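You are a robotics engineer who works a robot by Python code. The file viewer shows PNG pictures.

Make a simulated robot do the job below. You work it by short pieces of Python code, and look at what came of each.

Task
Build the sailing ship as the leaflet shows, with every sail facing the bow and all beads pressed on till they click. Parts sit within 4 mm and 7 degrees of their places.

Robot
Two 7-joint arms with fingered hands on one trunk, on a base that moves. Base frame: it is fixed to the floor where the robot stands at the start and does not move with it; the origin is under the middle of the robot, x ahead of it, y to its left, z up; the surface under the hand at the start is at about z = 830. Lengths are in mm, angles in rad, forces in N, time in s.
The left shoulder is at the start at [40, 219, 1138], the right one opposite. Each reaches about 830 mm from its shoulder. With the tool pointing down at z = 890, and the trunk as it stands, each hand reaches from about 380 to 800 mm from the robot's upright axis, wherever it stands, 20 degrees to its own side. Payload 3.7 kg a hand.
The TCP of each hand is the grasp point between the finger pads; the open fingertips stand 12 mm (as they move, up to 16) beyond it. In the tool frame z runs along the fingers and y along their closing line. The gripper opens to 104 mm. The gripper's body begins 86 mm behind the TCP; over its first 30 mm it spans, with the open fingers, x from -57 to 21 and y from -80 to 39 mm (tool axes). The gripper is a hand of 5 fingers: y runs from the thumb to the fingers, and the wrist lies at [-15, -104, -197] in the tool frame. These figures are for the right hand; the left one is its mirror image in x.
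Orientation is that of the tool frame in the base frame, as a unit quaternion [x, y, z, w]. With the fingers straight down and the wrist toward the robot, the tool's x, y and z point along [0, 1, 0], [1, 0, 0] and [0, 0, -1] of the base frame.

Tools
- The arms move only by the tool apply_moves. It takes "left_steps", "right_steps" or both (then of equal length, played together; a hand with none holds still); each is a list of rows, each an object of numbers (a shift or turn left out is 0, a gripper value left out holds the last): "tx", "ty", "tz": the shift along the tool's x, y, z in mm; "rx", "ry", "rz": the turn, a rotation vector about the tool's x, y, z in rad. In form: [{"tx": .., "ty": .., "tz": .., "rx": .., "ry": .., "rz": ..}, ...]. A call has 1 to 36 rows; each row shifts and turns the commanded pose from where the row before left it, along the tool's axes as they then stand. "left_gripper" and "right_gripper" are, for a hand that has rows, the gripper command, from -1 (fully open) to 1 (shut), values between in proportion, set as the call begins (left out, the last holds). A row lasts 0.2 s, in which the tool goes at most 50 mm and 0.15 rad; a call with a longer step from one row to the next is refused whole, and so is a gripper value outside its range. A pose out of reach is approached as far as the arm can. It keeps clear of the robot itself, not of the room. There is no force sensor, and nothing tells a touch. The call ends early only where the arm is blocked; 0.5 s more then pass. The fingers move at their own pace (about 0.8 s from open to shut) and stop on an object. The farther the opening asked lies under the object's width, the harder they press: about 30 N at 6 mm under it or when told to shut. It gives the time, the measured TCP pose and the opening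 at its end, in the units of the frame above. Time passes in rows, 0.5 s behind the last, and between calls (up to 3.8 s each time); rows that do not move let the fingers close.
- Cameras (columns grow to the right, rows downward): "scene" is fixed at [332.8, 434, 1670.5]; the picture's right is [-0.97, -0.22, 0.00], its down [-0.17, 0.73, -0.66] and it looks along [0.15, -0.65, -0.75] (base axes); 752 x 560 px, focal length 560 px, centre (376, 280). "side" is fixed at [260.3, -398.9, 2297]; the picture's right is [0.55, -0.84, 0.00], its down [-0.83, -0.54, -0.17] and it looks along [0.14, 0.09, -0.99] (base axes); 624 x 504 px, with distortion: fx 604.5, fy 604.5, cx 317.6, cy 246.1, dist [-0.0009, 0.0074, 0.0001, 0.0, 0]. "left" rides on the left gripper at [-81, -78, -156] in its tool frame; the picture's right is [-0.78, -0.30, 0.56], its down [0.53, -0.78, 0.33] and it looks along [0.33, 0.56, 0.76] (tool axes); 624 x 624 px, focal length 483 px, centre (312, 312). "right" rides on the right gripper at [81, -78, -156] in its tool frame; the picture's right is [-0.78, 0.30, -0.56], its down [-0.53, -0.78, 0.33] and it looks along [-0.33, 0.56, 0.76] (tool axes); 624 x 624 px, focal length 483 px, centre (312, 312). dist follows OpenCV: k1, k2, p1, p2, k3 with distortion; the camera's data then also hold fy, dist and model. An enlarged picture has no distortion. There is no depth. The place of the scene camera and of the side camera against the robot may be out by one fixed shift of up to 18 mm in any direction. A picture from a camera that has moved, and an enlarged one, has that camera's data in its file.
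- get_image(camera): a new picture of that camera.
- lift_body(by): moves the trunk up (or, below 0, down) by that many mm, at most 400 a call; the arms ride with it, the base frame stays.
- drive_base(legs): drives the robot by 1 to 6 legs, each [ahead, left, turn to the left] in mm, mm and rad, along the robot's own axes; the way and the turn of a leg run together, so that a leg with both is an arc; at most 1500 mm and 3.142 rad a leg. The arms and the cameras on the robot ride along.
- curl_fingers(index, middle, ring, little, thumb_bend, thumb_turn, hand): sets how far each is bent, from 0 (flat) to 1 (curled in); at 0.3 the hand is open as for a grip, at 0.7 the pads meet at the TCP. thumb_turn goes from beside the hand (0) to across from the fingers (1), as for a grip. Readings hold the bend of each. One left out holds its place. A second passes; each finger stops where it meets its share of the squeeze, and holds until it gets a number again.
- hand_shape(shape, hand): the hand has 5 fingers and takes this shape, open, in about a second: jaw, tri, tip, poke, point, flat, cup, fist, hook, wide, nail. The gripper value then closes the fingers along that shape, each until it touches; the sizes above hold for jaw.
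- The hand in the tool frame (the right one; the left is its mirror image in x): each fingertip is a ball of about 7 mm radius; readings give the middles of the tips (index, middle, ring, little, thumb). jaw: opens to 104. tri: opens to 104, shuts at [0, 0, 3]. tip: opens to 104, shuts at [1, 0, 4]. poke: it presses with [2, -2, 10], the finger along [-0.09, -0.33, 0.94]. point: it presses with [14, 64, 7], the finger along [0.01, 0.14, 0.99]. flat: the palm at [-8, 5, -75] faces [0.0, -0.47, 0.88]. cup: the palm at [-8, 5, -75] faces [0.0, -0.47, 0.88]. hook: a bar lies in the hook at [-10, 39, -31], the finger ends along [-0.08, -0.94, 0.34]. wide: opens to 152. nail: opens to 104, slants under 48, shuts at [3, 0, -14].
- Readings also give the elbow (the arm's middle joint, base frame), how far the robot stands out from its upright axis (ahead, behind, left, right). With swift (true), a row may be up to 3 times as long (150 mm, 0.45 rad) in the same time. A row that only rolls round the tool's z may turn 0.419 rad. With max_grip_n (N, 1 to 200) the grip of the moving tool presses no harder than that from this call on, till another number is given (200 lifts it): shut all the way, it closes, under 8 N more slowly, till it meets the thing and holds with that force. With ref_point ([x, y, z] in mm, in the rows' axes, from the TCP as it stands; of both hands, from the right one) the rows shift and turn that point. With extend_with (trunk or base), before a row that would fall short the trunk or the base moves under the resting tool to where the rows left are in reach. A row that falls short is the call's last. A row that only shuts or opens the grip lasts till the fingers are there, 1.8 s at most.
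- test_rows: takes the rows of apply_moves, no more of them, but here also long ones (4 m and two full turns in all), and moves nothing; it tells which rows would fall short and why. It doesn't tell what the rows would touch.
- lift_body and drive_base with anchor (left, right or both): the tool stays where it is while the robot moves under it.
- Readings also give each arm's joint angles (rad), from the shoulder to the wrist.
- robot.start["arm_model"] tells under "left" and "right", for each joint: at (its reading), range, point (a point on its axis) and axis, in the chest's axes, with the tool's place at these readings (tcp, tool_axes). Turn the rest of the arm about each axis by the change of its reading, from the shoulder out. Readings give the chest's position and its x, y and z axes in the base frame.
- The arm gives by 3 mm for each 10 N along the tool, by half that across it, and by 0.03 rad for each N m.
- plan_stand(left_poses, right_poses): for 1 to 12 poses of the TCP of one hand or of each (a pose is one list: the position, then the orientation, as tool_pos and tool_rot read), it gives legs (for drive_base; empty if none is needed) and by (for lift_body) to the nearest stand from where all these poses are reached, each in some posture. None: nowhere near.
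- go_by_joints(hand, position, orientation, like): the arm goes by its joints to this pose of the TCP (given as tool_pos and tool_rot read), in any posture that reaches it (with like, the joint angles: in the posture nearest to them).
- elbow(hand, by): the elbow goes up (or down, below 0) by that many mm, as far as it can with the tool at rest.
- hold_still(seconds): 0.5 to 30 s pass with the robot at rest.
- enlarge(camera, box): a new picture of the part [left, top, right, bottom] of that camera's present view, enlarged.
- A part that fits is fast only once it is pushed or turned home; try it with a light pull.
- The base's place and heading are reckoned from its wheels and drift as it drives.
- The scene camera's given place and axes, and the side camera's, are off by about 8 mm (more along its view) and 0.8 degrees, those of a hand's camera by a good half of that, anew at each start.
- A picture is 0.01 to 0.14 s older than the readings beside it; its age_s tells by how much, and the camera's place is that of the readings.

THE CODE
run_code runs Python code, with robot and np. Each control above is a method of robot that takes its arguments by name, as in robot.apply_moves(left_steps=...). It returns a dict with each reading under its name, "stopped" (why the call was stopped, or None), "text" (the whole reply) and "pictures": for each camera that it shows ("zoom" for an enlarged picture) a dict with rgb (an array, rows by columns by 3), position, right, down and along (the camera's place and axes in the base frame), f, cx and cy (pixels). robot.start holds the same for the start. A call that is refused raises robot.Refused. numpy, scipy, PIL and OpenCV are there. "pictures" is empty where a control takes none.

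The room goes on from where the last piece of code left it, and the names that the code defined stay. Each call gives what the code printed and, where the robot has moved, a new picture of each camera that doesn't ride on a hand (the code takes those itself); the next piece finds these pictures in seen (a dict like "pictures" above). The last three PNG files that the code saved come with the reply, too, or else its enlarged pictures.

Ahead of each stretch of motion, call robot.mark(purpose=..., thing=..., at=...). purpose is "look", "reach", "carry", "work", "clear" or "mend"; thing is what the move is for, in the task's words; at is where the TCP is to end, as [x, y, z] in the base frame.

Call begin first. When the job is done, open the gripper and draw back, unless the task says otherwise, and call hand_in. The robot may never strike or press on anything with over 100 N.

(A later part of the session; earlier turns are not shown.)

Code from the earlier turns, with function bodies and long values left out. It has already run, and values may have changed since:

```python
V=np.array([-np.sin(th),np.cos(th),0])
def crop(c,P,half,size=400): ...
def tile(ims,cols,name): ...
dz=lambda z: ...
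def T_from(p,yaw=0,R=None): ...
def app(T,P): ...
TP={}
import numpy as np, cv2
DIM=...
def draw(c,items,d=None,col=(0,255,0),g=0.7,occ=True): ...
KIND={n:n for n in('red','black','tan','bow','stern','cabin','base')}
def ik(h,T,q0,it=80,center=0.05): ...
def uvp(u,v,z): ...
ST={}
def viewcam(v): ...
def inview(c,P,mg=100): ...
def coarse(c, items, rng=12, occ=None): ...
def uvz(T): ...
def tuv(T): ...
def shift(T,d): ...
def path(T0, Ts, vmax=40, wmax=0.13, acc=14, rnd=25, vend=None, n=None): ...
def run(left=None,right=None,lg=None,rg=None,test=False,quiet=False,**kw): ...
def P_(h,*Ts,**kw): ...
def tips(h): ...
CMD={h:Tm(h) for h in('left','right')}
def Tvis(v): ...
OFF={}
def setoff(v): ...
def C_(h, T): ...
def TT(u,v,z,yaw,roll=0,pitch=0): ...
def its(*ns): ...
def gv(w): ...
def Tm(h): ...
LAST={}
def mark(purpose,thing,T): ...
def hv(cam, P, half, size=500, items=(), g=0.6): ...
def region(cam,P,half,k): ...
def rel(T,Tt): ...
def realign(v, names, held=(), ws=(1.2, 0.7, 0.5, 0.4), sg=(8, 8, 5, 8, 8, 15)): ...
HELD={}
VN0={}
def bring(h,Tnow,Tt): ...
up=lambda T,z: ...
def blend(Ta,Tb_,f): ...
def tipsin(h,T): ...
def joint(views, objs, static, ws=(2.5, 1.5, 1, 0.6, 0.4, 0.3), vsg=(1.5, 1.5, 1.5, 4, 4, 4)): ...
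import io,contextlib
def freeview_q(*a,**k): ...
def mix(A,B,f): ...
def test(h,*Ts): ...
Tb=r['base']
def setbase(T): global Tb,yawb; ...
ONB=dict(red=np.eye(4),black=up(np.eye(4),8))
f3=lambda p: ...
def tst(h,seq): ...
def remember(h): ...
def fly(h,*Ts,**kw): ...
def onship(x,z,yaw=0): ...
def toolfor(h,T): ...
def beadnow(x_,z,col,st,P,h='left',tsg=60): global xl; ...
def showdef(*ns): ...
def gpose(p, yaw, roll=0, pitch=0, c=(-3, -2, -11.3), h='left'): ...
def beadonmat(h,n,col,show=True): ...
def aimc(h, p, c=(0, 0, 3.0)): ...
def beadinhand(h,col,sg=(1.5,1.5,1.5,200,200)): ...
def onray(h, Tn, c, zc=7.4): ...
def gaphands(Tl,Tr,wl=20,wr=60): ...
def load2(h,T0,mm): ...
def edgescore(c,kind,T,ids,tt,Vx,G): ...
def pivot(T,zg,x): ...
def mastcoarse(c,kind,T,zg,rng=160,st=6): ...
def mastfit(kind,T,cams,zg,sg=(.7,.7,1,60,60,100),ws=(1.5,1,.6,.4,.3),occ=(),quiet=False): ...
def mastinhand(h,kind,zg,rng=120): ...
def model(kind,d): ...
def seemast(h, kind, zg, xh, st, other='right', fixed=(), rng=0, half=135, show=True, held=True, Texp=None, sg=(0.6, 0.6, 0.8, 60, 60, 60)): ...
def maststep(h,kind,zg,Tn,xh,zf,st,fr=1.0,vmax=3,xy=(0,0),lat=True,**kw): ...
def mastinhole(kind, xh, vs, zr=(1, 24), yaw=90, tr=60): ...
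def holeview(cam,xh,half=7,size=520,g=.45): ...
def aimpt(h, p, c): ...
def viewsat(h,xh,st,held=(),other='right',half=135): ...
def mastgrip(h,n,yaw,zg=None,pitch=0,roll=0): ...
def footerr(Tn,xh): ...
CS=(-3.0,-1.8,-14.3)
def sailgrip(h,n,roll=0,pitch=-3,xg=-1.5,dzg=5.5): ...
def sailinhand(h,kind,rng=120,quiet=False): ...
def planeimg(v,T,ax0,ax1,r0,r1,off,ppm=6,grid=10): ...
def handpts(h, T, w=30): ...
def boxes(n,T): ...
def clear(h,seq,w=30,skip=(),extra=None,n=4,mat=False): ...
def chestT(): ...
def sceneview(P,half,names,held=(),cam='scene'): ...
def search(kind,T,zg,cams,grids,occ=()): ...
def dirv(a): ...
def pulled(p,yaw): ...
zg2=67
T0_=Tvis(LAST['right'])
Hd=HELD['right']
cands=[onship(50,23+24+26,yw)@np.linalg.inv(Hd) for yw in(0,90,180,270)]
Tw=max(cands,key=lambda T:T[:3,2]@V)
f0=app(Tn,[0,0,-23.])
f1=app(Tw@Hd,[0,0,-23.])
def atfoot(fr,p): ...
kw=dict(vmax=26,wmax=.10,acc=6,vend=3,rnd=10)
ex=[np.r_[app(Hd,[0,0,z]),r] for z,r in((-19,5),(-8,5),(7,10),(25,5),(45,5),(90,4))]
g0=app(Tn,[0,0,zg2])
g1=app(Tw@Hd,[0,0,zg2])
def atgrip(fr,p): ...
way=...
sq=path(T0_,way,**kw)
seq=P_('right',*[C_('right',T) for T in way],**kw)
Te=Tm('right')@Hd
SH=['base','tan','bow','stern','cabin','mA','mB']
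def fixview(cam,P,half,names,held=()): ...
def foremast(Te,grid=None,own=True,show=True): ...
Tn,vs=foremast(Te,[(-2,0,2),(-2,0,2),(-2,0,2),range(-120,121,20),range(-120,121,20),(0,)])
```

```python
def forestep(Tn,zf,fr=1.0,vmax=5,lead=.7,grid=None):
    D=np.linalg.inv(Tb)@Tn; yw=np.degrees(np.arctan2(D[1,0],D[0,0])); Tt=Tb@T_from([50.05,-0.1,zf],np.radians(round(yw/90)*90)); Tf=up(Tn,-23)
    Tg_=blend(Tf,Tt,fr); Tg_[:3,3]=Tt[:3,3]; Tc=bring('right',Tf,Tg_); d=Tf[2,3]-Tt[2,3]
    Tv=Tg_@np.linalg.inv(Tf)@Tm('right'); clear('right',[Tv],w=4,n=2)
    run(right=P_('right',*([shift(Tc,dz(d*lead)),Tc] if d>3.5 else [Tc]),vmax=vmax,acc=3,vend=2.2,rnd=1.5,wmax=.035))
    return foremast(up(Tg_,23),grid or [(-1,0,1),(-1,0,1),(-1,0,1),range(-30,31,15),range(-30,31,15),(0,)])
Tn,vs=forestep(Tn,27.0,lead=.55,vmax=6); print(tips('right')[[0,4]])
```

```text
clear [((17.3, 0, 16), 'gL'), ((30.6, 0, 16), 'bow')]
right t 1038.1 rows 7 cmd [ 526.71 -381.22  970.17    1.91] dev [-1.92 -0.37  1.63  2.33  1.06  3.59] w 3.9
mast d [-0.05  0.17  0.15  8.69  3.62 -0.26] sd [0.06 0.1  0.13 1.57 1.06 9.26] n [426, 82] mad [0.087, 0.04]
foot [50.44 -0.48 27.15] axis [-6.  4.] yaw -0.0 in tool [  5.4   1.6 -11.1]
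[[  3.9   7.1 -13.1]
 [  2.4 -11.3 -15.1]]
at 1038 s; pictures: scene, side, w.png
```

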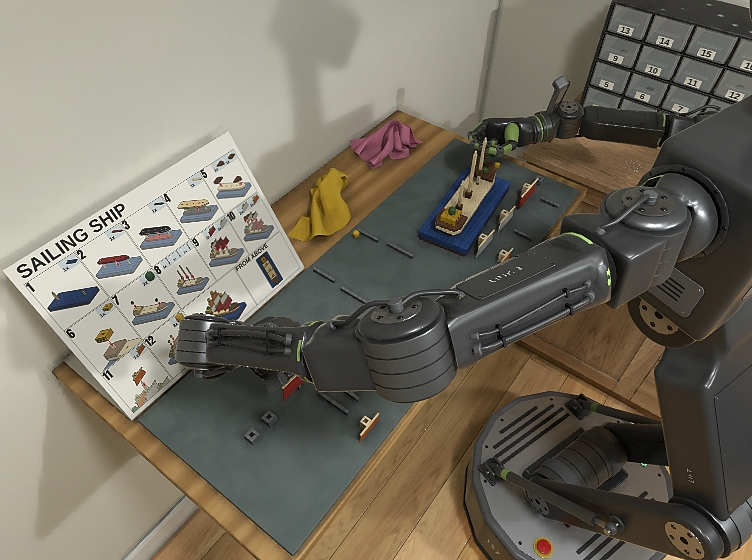

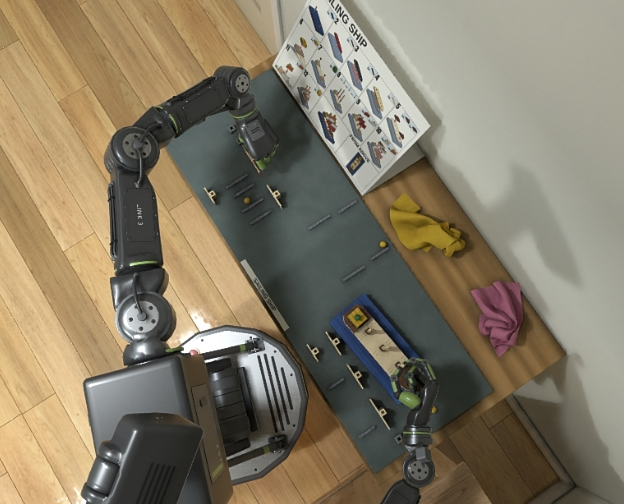

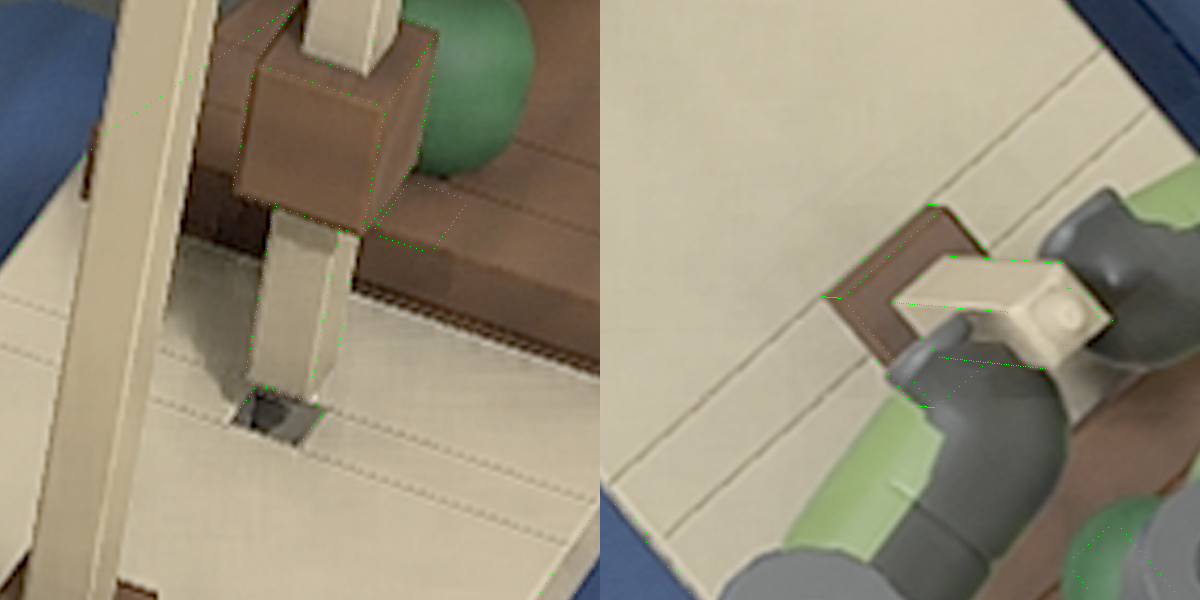

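```python
mark('work','fore mast',shift(CMD['right'],dz(-13)))
Tn,vs=forestep(Tn,20.5,fr=0.5,vmax=2.2); print(tips('right')[[0,4]])
```

```text
clear [((9.7, 0, 16), 'gL'), ((22.9, 0, 16), 'bow')]
right t 1039.4 rows 4 cmd [ 526.91 -381.05  963.56    1.93] dev [-1.   -0.38  2.24 -1.01  2.49  3.46] w 3.6
mast d [  0.04   1.21  -3.47 -27.62  -6.93   7.14] sd [0.06 0.14 0.19 2.64 1.19 9.14] n [295, 79] mad [0.071, 0.086]
foot [47.53 -0.84 16.07] axis [-1. 10.] yaw 0.4 in tool [ 0.6  0.6 -8.2]
[[  3.8   9.6 -13.6]
 [  1.7  -9.7 -15. ]]
at 1039 s; pictures: scene, side, w.png
```

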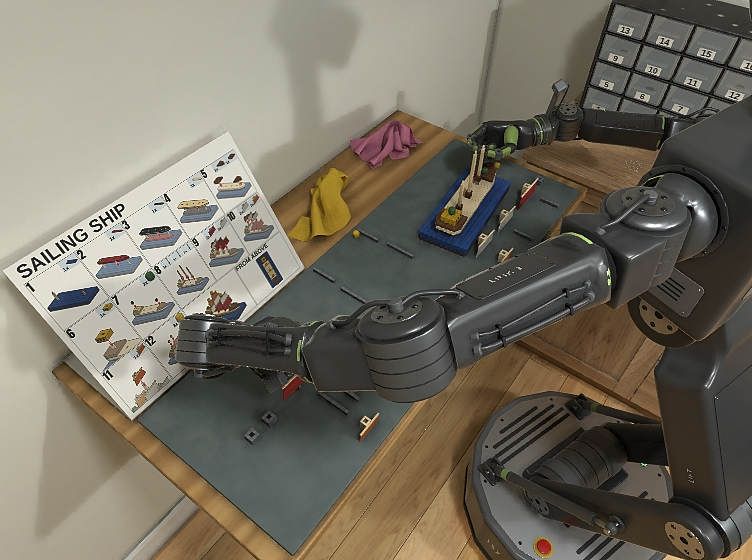

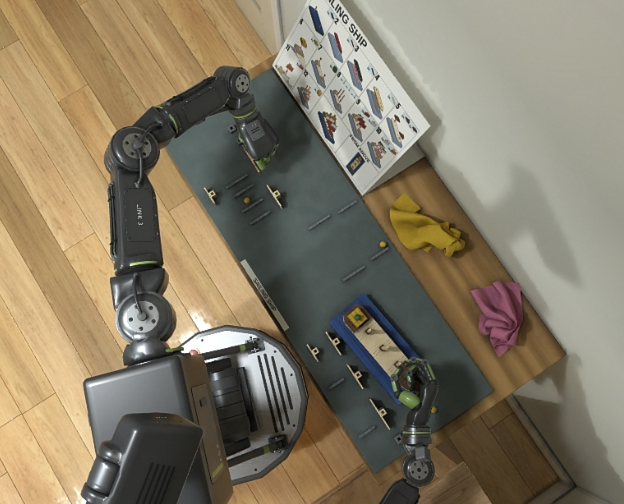

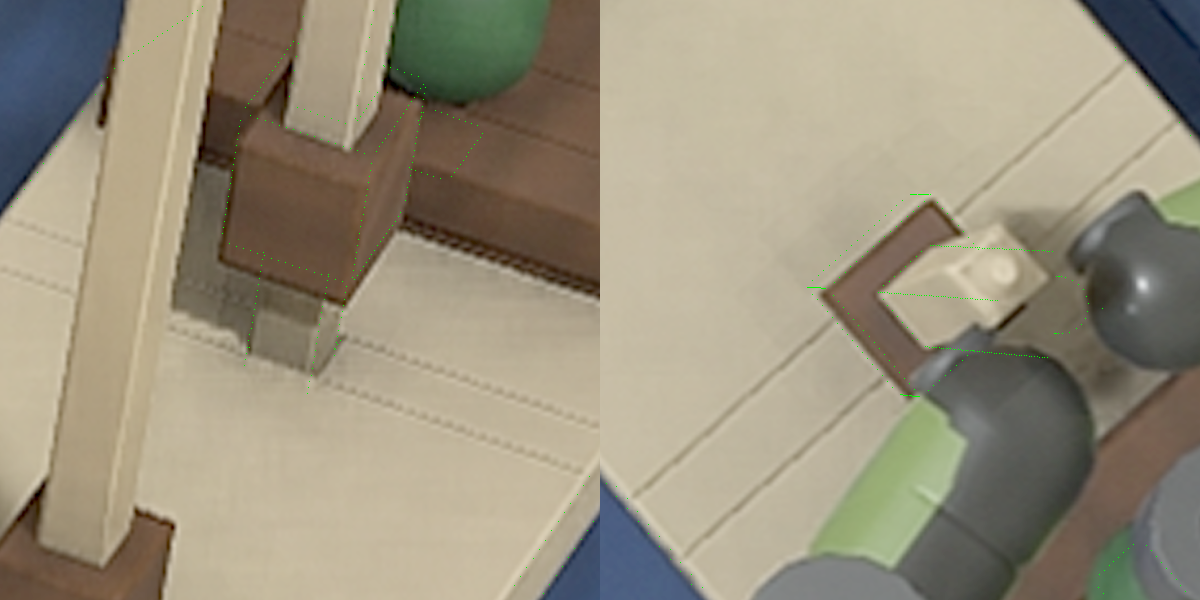

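```python
HELD.pop('right',None)
Tn=mastinhole('mastF',50,vs,zr=(1,20),tr=96)
tile([draw(dict(crop(viewcam(v_),app(Tn,[0,0,z]),28,500),mask=None),[('mastF',Tn)]+its('tan'),g=.6) for v_,z in((vs[0],3),(vs[0],72),(vs[1],40))],3,'w.png')
print(app(np.linalg.inv(Tn)@Tm('right'),tips('right'))[[0,4]].round(1))
```

```text
mast d [  0.08  -0.04  -0.08 -10.    -4.21   9.35] sd [0.04 0.06 0.14 1.74 1.09 8.34] n [365, 103] mad [0.081, 0.103]
foot [50.92  0.29 12.97] axis [-82. -16.] yaw 0.6
[[  9.9 -10.2  72.9]
 [ -9.6 -10.1  72.1]]
at 1039 s; pictures: w.png
```

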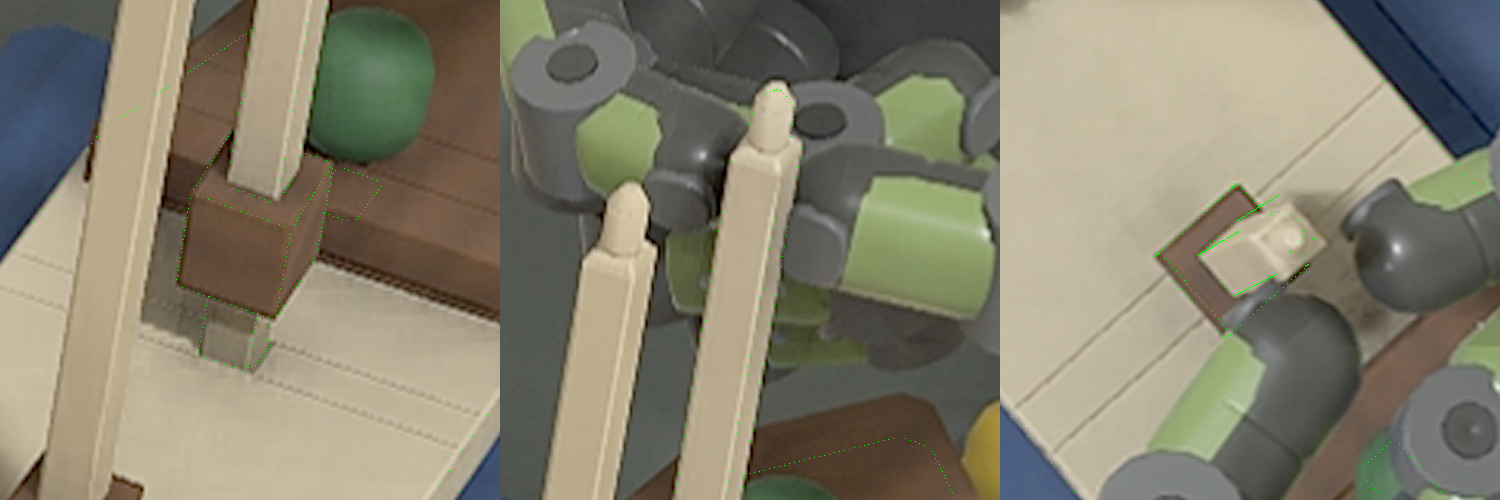

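```python
mark('clear','fore mast',shift(CMD['right'],Tb[:3,0]*14+dz(8)))
run(right=[shift(CMD['right'],Tb[:3,0]*a+dz(b)) for a,b in((2,0.5),(6,2),(11,5),(14,8))],rg=gv(28),max_grip_n=20); print(tips('right')[[0,4]])
P=app(Tb,[20,0,55.]); vs=[fixview('scene',P,125,SH,[('mastF',Tn)]),fixview('side',P,140,SH,[('mastF',Tn)])]
Tn=mastinhole('mastF',50,vs,zr=(1,16),tr=84)
tile([draw(dict(crop(viewcam(v_),app(Tn,[0,0,z]),s,500),mask=None),[('mastF',Tn)]+its('tan'),g=.6) for v_,z,s in((vs[0],3,28),(vs[0],40,70),(vs[1],40,28))],3,'w.png')
```

```text
right t 1040.7 rows 4 cmd [ 528.54 -394.96  971.55    1.93] dev [-1.7  -1.66  1.65 -1.01  2.49  3.46] w 28.2
[[  1.7  21.7 -13.6]
 [  2.5 -22.4 -15.2]]
mast d [ 0.1  -0.18  0.21  0.3  -1.82  4.97] sd [0.04 0.06 0.11 1.84 1.07 8.32] n [333, 112] mad [0.052, 0.058]
foot [50.17  0.14  1.21] axis [ 0. -2.] yaw 0.3
at 1041 s; pictures: scene, side, w.png
```

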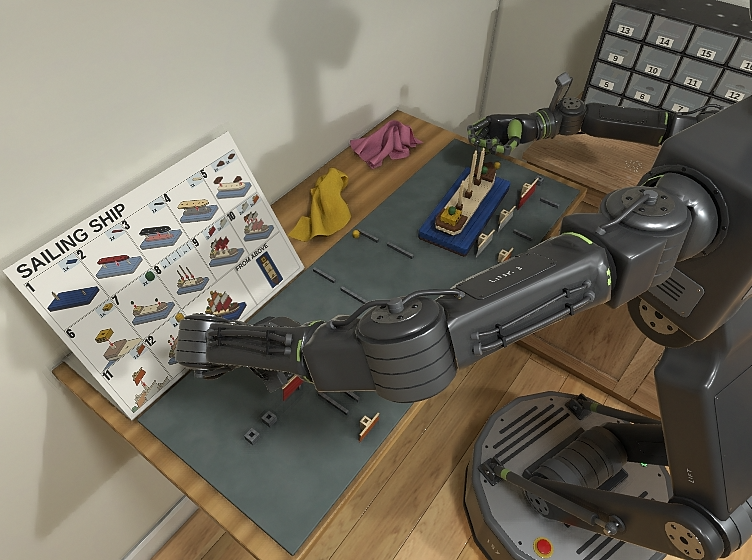

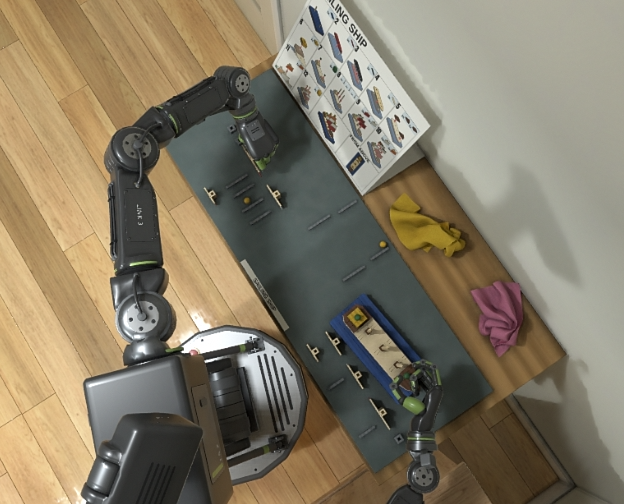

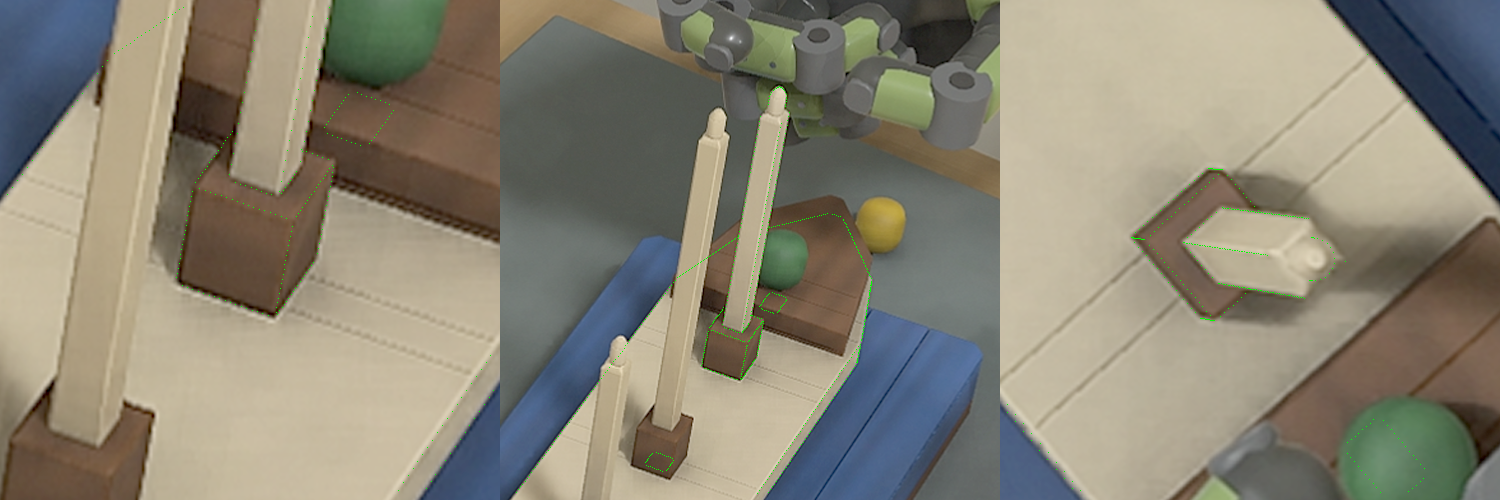

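```python
ONB['mF']=np.linalg.inv(Tb)@Tn; setbase(Tb)
print(ST['left_width'],tips('left')[[0,4]]); y,Ts=sailinhand('left','sailR',rng=60)
x=region('right',app(Tb,[-20,0,60.]),200,3); x['vn']=np.zeros(6); LAST['right']=x; setoff(x); OFF['right']=(Tm('right'),CMD['right'].copy())
def sailgrip(h,n,roll=0,pitch=-3,xg=-1.7,dzg=5.0):
    T=TP[n]; H=DIM['h'+KIND[n][4]]; return gpose(app(T,[xg,0,H-dzg]),uvz(T)[3]+90-360,roll,pitch,c=CS,h=h)
for n in('sRR','sW2','sW1','sO2'):
    for r in(8,12,16):
        T=sailgrip('right',n,r); print(n,r,f3(T[:3,2]*100),end=' '); clear('right',[shift(T,dz(z)) for z in(0,15,30)],w=26,n=4)
TgS=sailgrip('right','sRR',12)
Tr=Tm('right'); way=[shift(Tr,uvp(0,-35,22)),shift(mix(Tr,TgS,.3),uvp(-10,-60,75)),shift(mix(Tr,TgS,.65),uvp(-15,-45,90)),shift(TgS,uvp(-5,-10,75)),shift(TgS,dz(26))]
kw=dict(vmax=40,wmax=.14,acc=10,vend=6,rnd=18); clear('right',path(Tr,way,**kw),w=26); seq=fly('right',*way,**kw); tst('right',seq)
q=np.array(ST['right_joint angles'])
for T in way+[TgS]:
    q,e,m,p=ik('right',np.linalg.inv(chestT())@T,q); print(q.round(2),round(e,1),round(m,2),'elbow',f3(app(chestT(),p[3])))
```

```text
7.4 [[ -4.    9.7 -12.6]
 [ -2.8 -13.2 -14.9]]
mast d [ 0.21 -0.3  -0.15 -5.13  6.11 -0.18] sd [0.11 0.12 0.27 2.52 1.16 1.14] n [348] mad [0.024]
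axis [-18.9  -1.8 999.8] yaw 178.2 tips in sail [[-1.0, 10.5, 33.5], [-1.7, -12.5, 34.5]]
sRR 8 [ 13.9  -5.3 -98.9] clear [((-5.5, 0, 9), 'sRR'), ((13.8, 0, 26), 'mA'), ((22.0, 0, 9), 'sW2'), ((26.7, 0, 26), 'mF')]
sRR 12 [ 20.7  -5.3 -97.7] clear [((-6.0, 0, 9), 'sRR'), ((21.3, 0, 26), 'mA'), ((21.9, 0, 9), 'sW2'), ((29.8, 0, 7), 'base')]
sRR 16 [ 27.5  -5.4 -96. ] clear [((-6.6, 0, 9), 'sRR'), ((21.7, 0, 9), 'sW2'), ((29.7, 0, 7), 'base'), ((29.8, 0, 26), 'mA')]
sW2 8 [ 13.9  -5.3 -98.9] clear [((-3.0, 0, 9), 'sW2'), ((10.8, 0, 4), 'sRR'), ((12.5, 0, 9), 'sW1'), ((16.0, 0, 9), 'base')]
sW2 12 [ 20.7  -5.3 -97.7] clear [((-3.3, 0, 9), 'sW2'), ((10.2, 0, 4), 'sRR'), ((12.3, 0, 9), 'sW1'), ((16.2, 0, 7), 'base')]
sW2 16 [ 27.5  -5.4 -96. ] clear [((-3.6, 0, 9), 'sW2'), ((9.7, 0, 4), 'sRR'), ((12.2, 0, 9), 'sW1'), ((16.1, 0, 7), 'base')]
sW1 8 [ 13.9  -5.3 -98.9] clear [((-3.0, 0, 9), 'sW1'), ((5.1, 0, 7), 'base'), ((15.9, 0, 2), 'sW2'), ((18.5, 0, 16), 'sO2')]
sW1 12 [ 20.7  -5.4 -97.7] clear [((-3.3, 0, 9), 'sW1'), ((5.0, 0, 7), 'base'), ((14.8, 0, 16), 'sO2'), ((15.7, 0, 2), 'sW2')]
sW1 16 [ 27.5  -5.4 -96. ] clear [((-3.6, 0, 9), 'sW1'), ((5.0, 0, 7), 'base'), ((11.1, 0, 16), 'sO2'), ((15.5, 0, 2), 'sW2')]
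sO2 8 [ 13.9  -5.3 -98.9] clear [((-0.8, 0, 7), 'sO2'), ((32.5, 0, 2), 'sW1'), ((40.6, 0, 4), 'sW2'), ((55.2, 0, 9), 'base')]
sO2 12 [ 20.7  -5.3 -97.7] clear [((-0.7, 0, 7), 'sO2'), ((33.1, 0, 2), 'sW1'), ((42.1, 0, 4), 'sW2'), ((55.6, 0, 9), 'base')]
sO2 16 [ 27.5  -5.4 -96. ] clear [((-0.8, 0, 14), 'sO2'), ((33.7, 0, 2), 'sW1'), ((43.5, 0, 4), 'sW2'), ((56.0, 0, 9), 'base')]
clear [((12.8, 21, 8), 'sRR'), ((16.1, 0, 1), 'mF'), ((26.1, 0, 16), 'gL'), ((34.6, 0, 16), 'bow')]
22 every row is in reach
right 
[ 0.63  0.53 -0.67  1.43  2.08 -0.85  0.21] 0.0 0.78 elbow [ 138.5 -661.3  991.1]
[ 0.84  0.96 -0.98  2.    1.13 -0.65  1.55] 0.0 0.51 elbow [  82.9 -746.8 1085.3]
[ 1.06  0.76 -1.17  2.25  0.65 -1.59  2.27] 0.0 0.27 elbow [ 155.1 -725.6 1096.4]
[ 1.68  0.24 -1.98  1.9   1.21 -1.82  2.98] 4.0 0.02 elbow [ 295.7 -615.8 1232. ]
[ 1.51  0.21 -1.96  1.81  1.07 -1.84  2.98] 0.7 0.02 elbow [ 300.1 -607.4 1178.8]
[ 1.41  0.21 -1.94  1.77  0.98 -1.85  2.96] 0.0 0.04 elbow [ 295.6 -607.4 1149.2]
at 1041 s; pictures: scene, side, 6598_zoom.png, 6599_zoom.png, 6600_zoom.png
```

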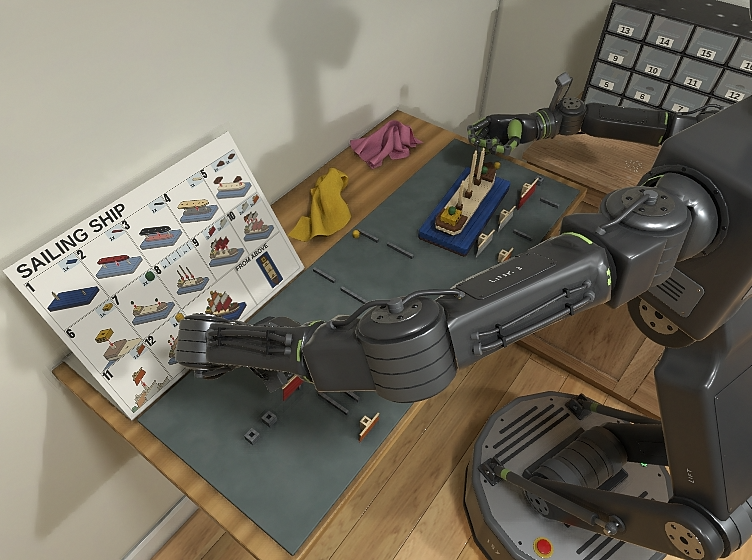

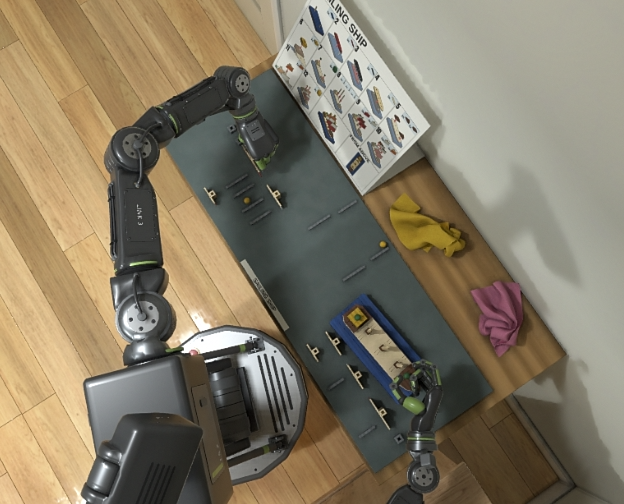

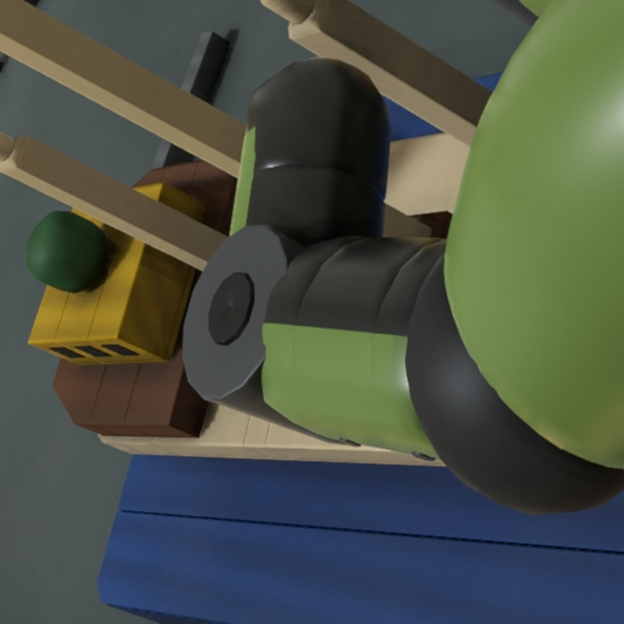

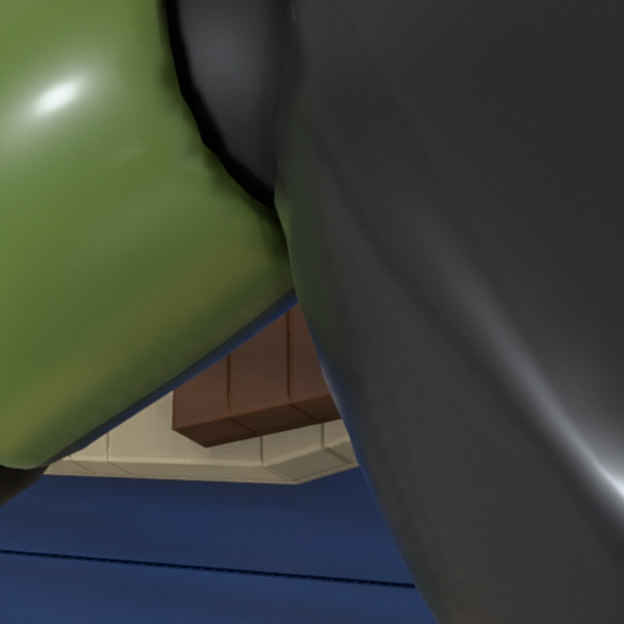

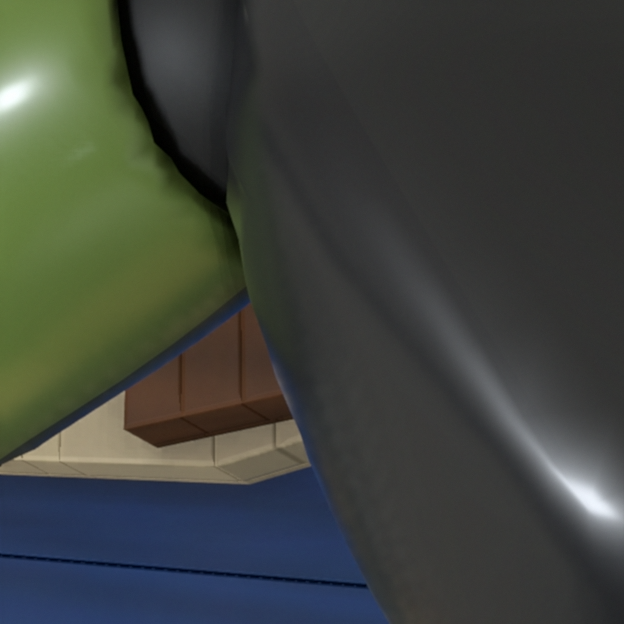

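```python
PLAN=[('sRL',50,38),('sW2',-50,38),('sRR',0,38),('sW1',50,78),('sWL',0,78),('sOL',-50,70),('sO2',0,110)]
TP0={k:v.copy() for k,v in TP.items()}; q=np.array(ST['left_joint angles'])
for n,xh,z in PLAN:
    if n in TP and n in('sW2','sRR','sW1','sO2'):
        for r,p in{'sW2':((8,-3),(12,-3)),'sRR':((-5,-3),(0,-3)),'sW1':((15,-3),(20,-6),(25,-6)),'sO2':((-5,-3),(-15,-3))}[n]:
            T=sailgrip('left',n,r,p); print(n,r,p,end=' '); clear('left',[shift(T,dz(z_)) for z_ in(0,15,30,50,70)],w=26,n=3,skip=(n,))
            qq,e,m,pp_=ik('left',np.linalg.inv(chestT())@T,q); print('    ',qq.round(2),round(e,1),round(m,2),'elbow',f3(app(chestT(),pp_[3])))
    TP[n]=onship(xh,z)
TP.clear(); TP.update(TP0)
for n,r in(('sO2',-5),('sW1',20)): test('left',TT(600,-100,1000,-90),shift(sailgrip('left',n,r),dz(120)),sailgrip('left',n,r))
```

```text
sW2 8 -3 clear [((8.2, 0, 16), 'tan'), ((9.5, 0, 4), 'sRR'), ((9.5, 0, 16), 'sRL')]
     [ 1.21  0.64 -1.69  1.94  0.88 -0.71  0.23] 0.0 0.57 elbow [ 455.    35.1 1106.4]
sW2 12 -3 clear [((9.1, 0, 4), 'sRR'), ((10.0, 0, 16), 'sRL'), ((11.5, 0, 9), 'base')]
     [ 1.16  0.64 -1.66  1.98  0.75 -0.76  0.26] 0.0 0.54 elbow [ 451.1   36.4 1096.5]
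sRR -5 -3 clear [((4.2, 0, 25), 'mA'), ((8.3, 0, 13), 'sRL'), ((11.0, 0, 24), 'mF')]
     [ 1.33  0.31 -1.76  1.55  1.4  -0.61  0.04] 0.0 0.72 elbow [ 471.4  -68.8 1128. ]
sRR 0 -3 clear [((15.1, 0, 13), 'sRL'), ((16.9, 0, 25), 'mA'), ((19.4, 0, 19), 'bow')]
     [ 1.31  0.32 -1.74  1.6   1.2  -0.65  0.15] 0.0 0.72 elbow [ 469.9  -66.5 1121.7]
sW1 15 -3 clear [((1.4, 0, 16), 'sW2'), ((3.0, 0, 9), 'base'), ((7.4, 0, 16), 'stern')]
     [ 1.11  0.94 -1.66  2.17  0.7  -0.68  0.17] 0.0 0.34 elbow [ 414.5  126.  1111.9]
sW1 20 -6 clear [((1.6, 0, 9), 'base'), ((4.2, 0, 16), 'sW2'), ((10.5, 0, 16), 'stern')]
     [ 1.01  0.97 -1.6   2.2   0.53 -0.66  0.19] 0.0 0.31 elbow [ 401.7  136.3 1098.7]
sW1 25 -6 clear [((2.0, 0, 9), 'base'), ((6.4, 0, 16), 'sW2'), ((14.3, 0, 16), 'stern')]
     [ 0.94  0.97 -1.57  2.23  0.38 -0.71  0.22] 0.0 0.28 elbow [ 395.6  137.7 1088.1]
sO2 -5 -3 clear [((17.7, 0, 16), 'base'), ((34.4, 0, 22), 'sW2'), ((35.5, 0, 19), 'tan')]
     [ 1.17  0.96 -1.75  2.13  1.17 -0.58  0.01] 0.0 0.38 elbow [ 416.9  128.2 1123. ]
sO2 -15 -3 clear [((9.5, 0, 16), 'base'), ((24.2, 0, 22), 'stern'), ((24.6, 0, 22), 'sW2')]
     [ 1.2   0.93 -1.77  2.02  1.58 -0.58 -0.25] 0.0 0.49 elbow [ 422.1  122.  1126.6]
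every row is in reach
left 
every row is in reach
left
at 1041 s; pictures: scene, side
```

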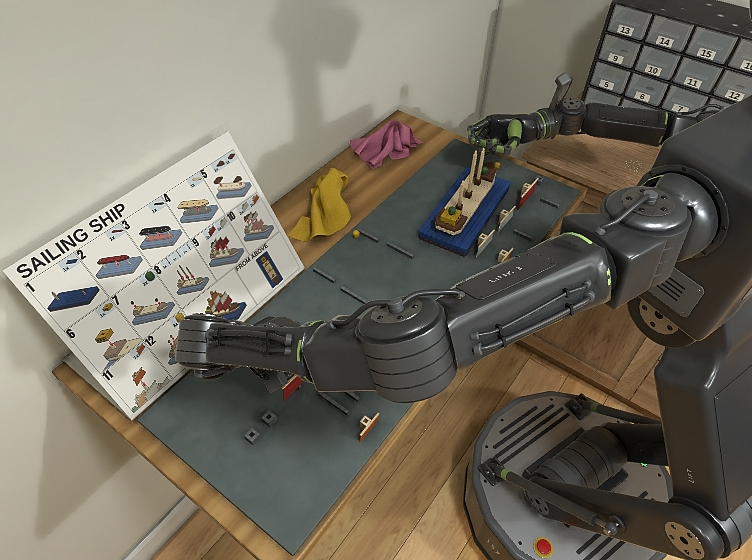

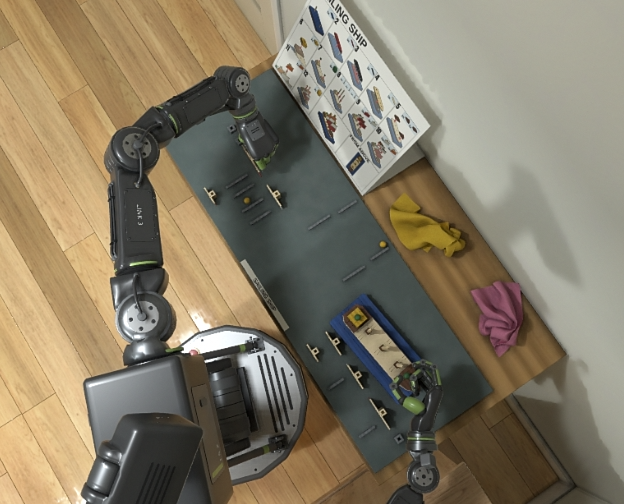

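```python
def sailpts(h,kind):
    H=DIM['h'+kind[4]]; W=DIM['wb'+kind[4]]/2
    return [np.r_[app(HELD[h],p),4] for p in[(0,0,3),(-4,0,3),(0,0,H/2)]+[(7,f*(W-3),z) for f in(-1,-.66,-.33,0,.33,.66,1) for z in(3,H/2,H-4)]]
PARK=TT(505,-636,1012,78.6,0,-18)
Tr=Tm('right'); wayR=[shift(Tr,uvp(4,-50,25)),shift(mix(Tr,PARK,.55),uvp(0,-25,25)),PARK]
Tt=onship(50,24+94+9); Tw=toolfor('left',Tt); print(tuv(Tw)); Tl_=Tvis(LAST['left'])
wayL=[shift(Tl_,uvp(8,0,45)),TT(590,90,985,-65,-5,-3),TT(615,-90,1030,-30,-5,-3),shift(Tw,uvp(62,100,42)),shift(Tw,uvp(8,6,32)),Tw]
seqL=fly('left',*wayL,vmax=42,acc=8,vend=5,rnd=18); seqR=P_('right',*wayR[:2],shift(PARK,uvp(0,0,-2)),vmax=30,wmax=.12,acc=8,vend=5,rnd=18)
tst('left',seqL); tst('right',seqR); clear('left',seqL,w=8,extra=sailpts('left','sailR')); clear('right',seqR,w=28)
print('gap',min(gaphands(a,seqR[min(i,len(seqR)-1)],8,28) for i,a in enumerate(seqL)),gaphands(shift(Tw,dz(-45)),PARK,8,28))
```

```text
[ 528.25 -388.53 1008.33    8.59]
24 every row is in reach
left 
22 every row is in reach
right 
clear [((7.8, 23, 28), 'mF'), ((21.9, 0, 49), 'sWL'), ((22.0, 17, 31), 'mA'), ((31.1, 0, 31), 'kmB')]
clear [((14.8, 0, 8), 'mF'), ((23.0, 0, 16), 'gL'), ((31.8, 0, 16), 'bow'), ((39.8, 0, 16), 'tan')]
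gap 149.5 126.2
at 1041 s; pictures: scene, side
```

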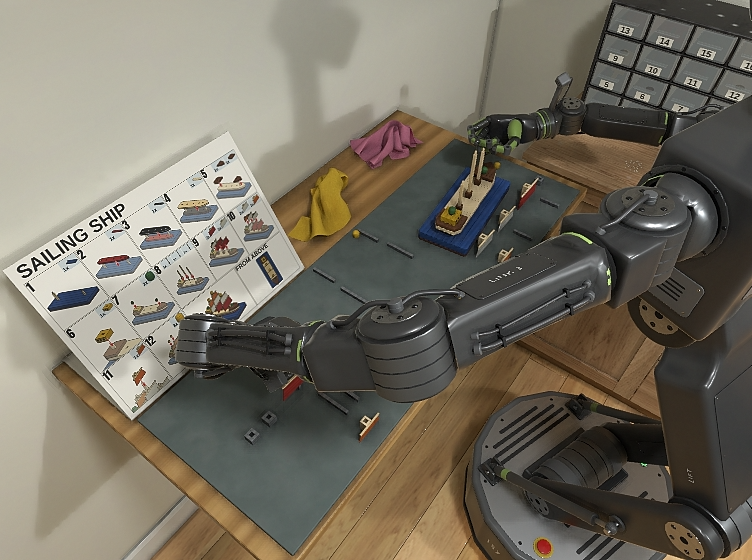

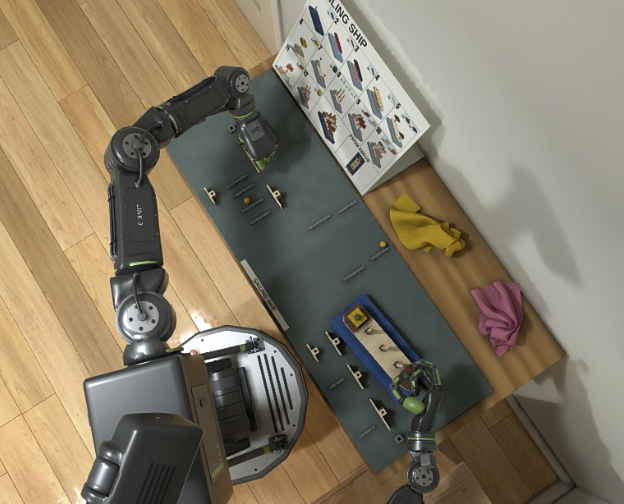

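```python
mark('carry','red sail',shift(Tw,dz(-38)))
run(left=seqL,right=seqR); print(tips('left')[[0,4]])
STAT=['base','black','tan','bow','stern','cabin','mA','mB','mF','sW1','sW2','sO2','sRR','yR']
MASTAT={50:'mF',0:'mA',-50:'mB'}
def seesail(kind,xh,rng=40,held=True,Texp=None,show=True,first=False,h='left'):
    H=DIM['h'+kind[4]]; zg=H-5.5; P=app(Tb,[xh*0.6,0,65.]); st=STAT; vs=[]; mn=MASTAT[xh]
    if held:
        x,Tn=sailinhand(h,kind,rng,quiet=True)
        x=region(h,P,190,4); x['vn']=np.zeros(6); Te=Tvis(x)@HELD[h]
        s,z=coarse(viewcam(x),[(KIND[n],TP[n]) for n in st if inview(viewcam(x),TP[n][:3,3],30)],4,[(kind,Te)]); x['vn'][:2]-=s
        with contextlib.redirect_stdout(io.StringIO()): realign(x,st,[(kind,Te)],ws=(2.5,1.5,1,.6,.4),sg=(3,3,3,6,6,6))
        Texp=Tvis(x)@HELD[h]; vs.append(x)
    else: vs.append(freeview_q(h,P,190,4,st,[(kind,Texp)],rng=4))
    vs.append(freeview_q('right',app(Tb,[xh*0.5,0,75.]),150,6,st,[(kind,Texp)],rng=6 if first else 2,vn0=None if first else LAST['right']['vn']))
    objs=dict(base=['base',Tb,(1,1,.05,.3,.3,8),None])
    for n in st:
        if n in ONB: objs[n]=[KIND[n],ONB[n],(.1,.1,.1,6,6,10) if KIND[n][:4]=='mast' else (.3,.3,.1,8,8,40) if KIND[n][:4]=='sail' else (.1,.1,.05,1,1,2),'base']
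    objs['part']=[kind,Texp,(1.5,1.5,1.5,25,25,25),None]
    with contextlib.redirect_stdout(io.StringIO()): q=joint(vs,objs,[n for n in st if n!='base' and n not in ONB],ws=(2,1.2,.8,.5,.3))
    mv=rel(q['base'],Tb)[[0,1,5]]
    for n in st:
        if n in ONB and KIND[n][:4] in('mast','sail'): ONB[n]=np.linalg.inv(q['base'])@q[n]
    setbase(q['base'])
    for v_ in vs: LAST[v_['cam']]=v_; setoff(v_)
    Tn=q['part']
    if held: HELD[h]=np.linalg.inv(Tvis(LAST[h]))@Tn
    Tm_=mastframe(xh); a=rel(Tn,Tm_); print('base moved',mv.round(2),'mast lean',(ONB[mn][:2,2]*1000).round(),'sail on mast',a.round(1),'tip at',round(DIM['ml'+KIND[mn][4]]+6.1,1),'t',ST['time'])
    if show: tile([draw(dict(crop(viewcam(v_),app(Tn,[0,0,H*0.3]),52,650),mask=None),[(kind,Tn)]+its(mn),g=.6) for v_ in vs],2,'w.png')
    return Tn,vs
def mastframe(xh):
    # the mast's frame, turned so that x points to the bow
    T=TP[MASTAT[xh]]; D=np.linalg.inv(Tb)@T; k=round(np.arctan2(D[1,0],D[0,0])/(np.pi/2)); return T@T_from([0,0,0],-k*np.pi/2)
Tn,vs=seesail('sailR',50,rng=80,first=True); remember('left'); remember('right')
```

```text
left t 1046.6 rows 24 cmd [ 529.26 -388.89 1008.26    8.27] dev [-1.5   3.47  1.94  0.43  6.97  4.46] w 7.4
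right t 1046.6 rows 24 cmd [ 505.  -636.  1010.    78.6] dev [-1.75 -0.52  2.9   3.39  1.8   2.53] w 28.2
[[ -4.    9.7 -12.6]
 [ -2.8 -13.2 -14.9]]
base moved [-0.11 -0.03 -0.47] mast lean [-1. -1.] sail on mast [ -2.5   0.6 103.    5.4  12.5  -1.2] tip at 94.0 t 1046.6
at 1047 s; pictures: scene, side, w.png
```

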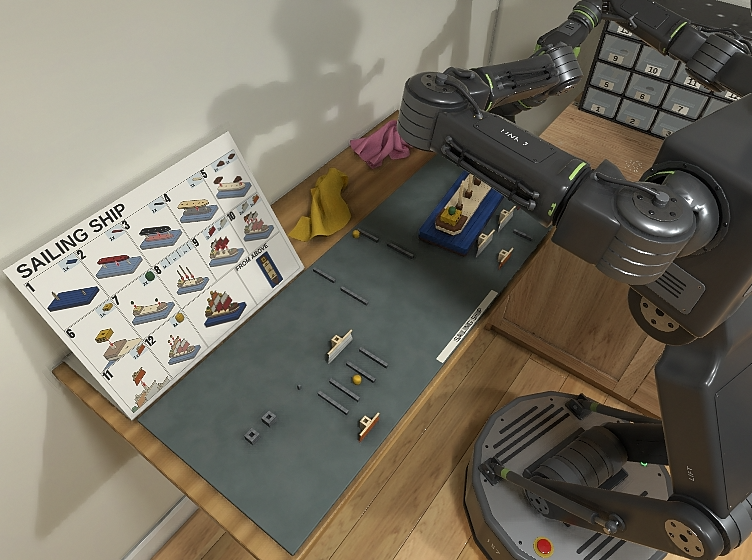

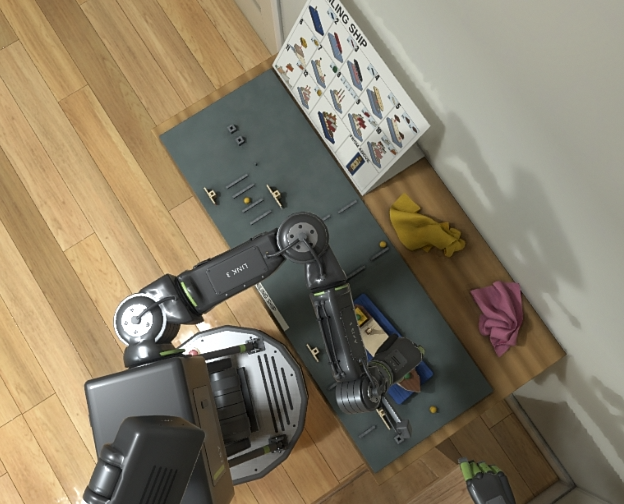

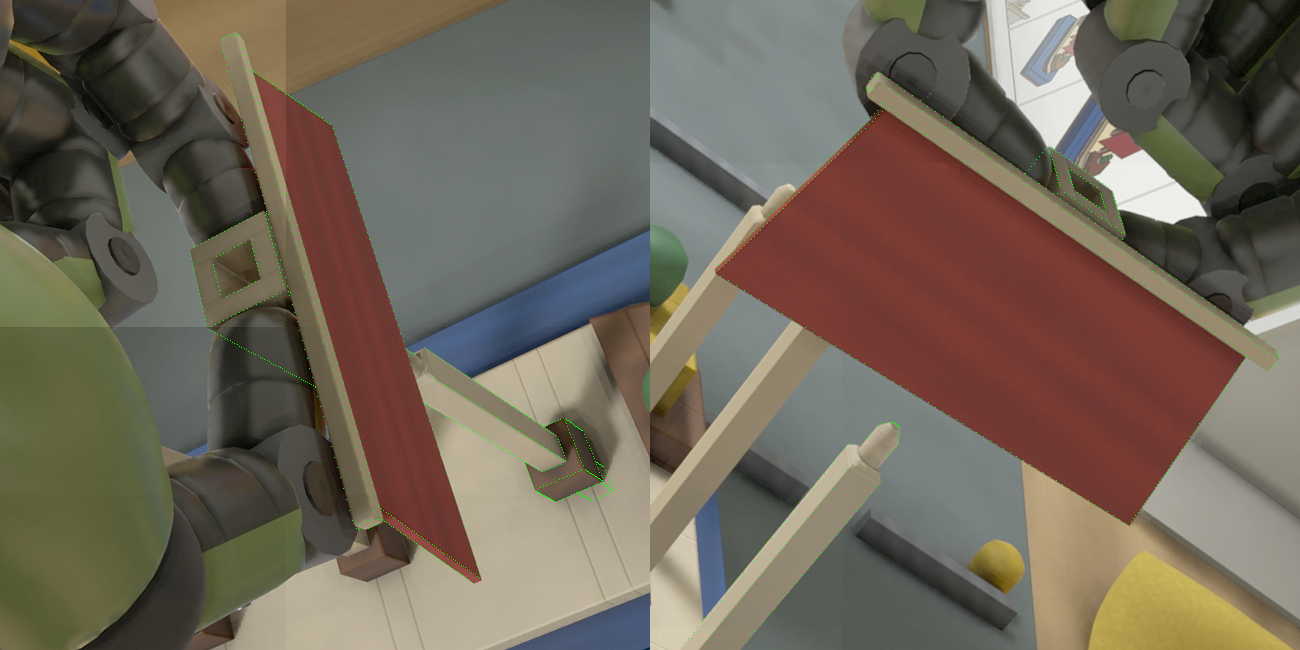

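```python
def sailstep(kind,Tn,xh,z,fr=0.8,vmax=4,lead=.65,lat=True,**kw):
    Tm_=mastframe(xh); Tt=Tm_@T_from([0,0,z],0); Tg_=blend(Tn,Tt,fr); Tg_[:3,3]=Tt[:3,3]
    if not lat: Tg_=shift(Tn,dz(Tt[2,3]-Tn[2,3]))
    Tc=bring('left',Tn,Tg_); d=Tn[2,3]-Tt[2,3]
    run(left=P_('left',*([shift(Tc,dz(d*lead)),Tc] if d>3.5 and lat else [Tc]),vmax=vmax,acc=3,vend=2.5,rnd=1.5,wmax=.04))
    return seesail(kind,xh,**kw)
def sailerr(Tn,xh): return rel(Tn,mastframe(xh))
mark('work','red sail',shift(CMD['left'],dz(-38)))
Tn,vs=sailstep('sailR',Tn,50,90.0,rng=20)
a=sailerr(Tn,50)
if np.abs(a[:2]).max()<1.3 and abs(a[5])<50 and abs(a[2]-90)<2:
    Tn,vs=sailstep('sailR',Tn,50,80.0,vmax=3,lead=.85,rng=40)
print(tips('left')[[0,4]],tipsin('left',Tn)[[0,4]].round(1))
```

```text
left t 1047.8 rows 5 cmd [ 528.99 -391.2   995.26    8.36] dev [-2.36  2.34  0.44 -0.15  5.49  9.84] w 7.4
base moved [-0.05 -0.02  0.08] mast lean [-1. -1.] sail on mast [ 0.1  0.8 90.8  1.   2.5  9.3] tip at 94.0 t 1047.8
left t 1049.1 rows 5 cmd [ 528.24 -391.14  984.5     7.94] dev [-2.54  2.42  0.9   5.04  5.15  7.38] w 7.4
base moved [ 0.02  0.   -0.11] mast lean [-1. -2.] sail on mast [-0.1 -0.3 80.2  0.2  5.2  3.4] tip at 94.0 t 1049.1
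[[ -4.    9.7 -12.6]
 [ -2.8 -13.2 -14.9]] [[ -1.   10.6  33.8]
 [ -1.7 -12.4  34.8]]
at 1049 s; pictures: scene, side, w.png
```

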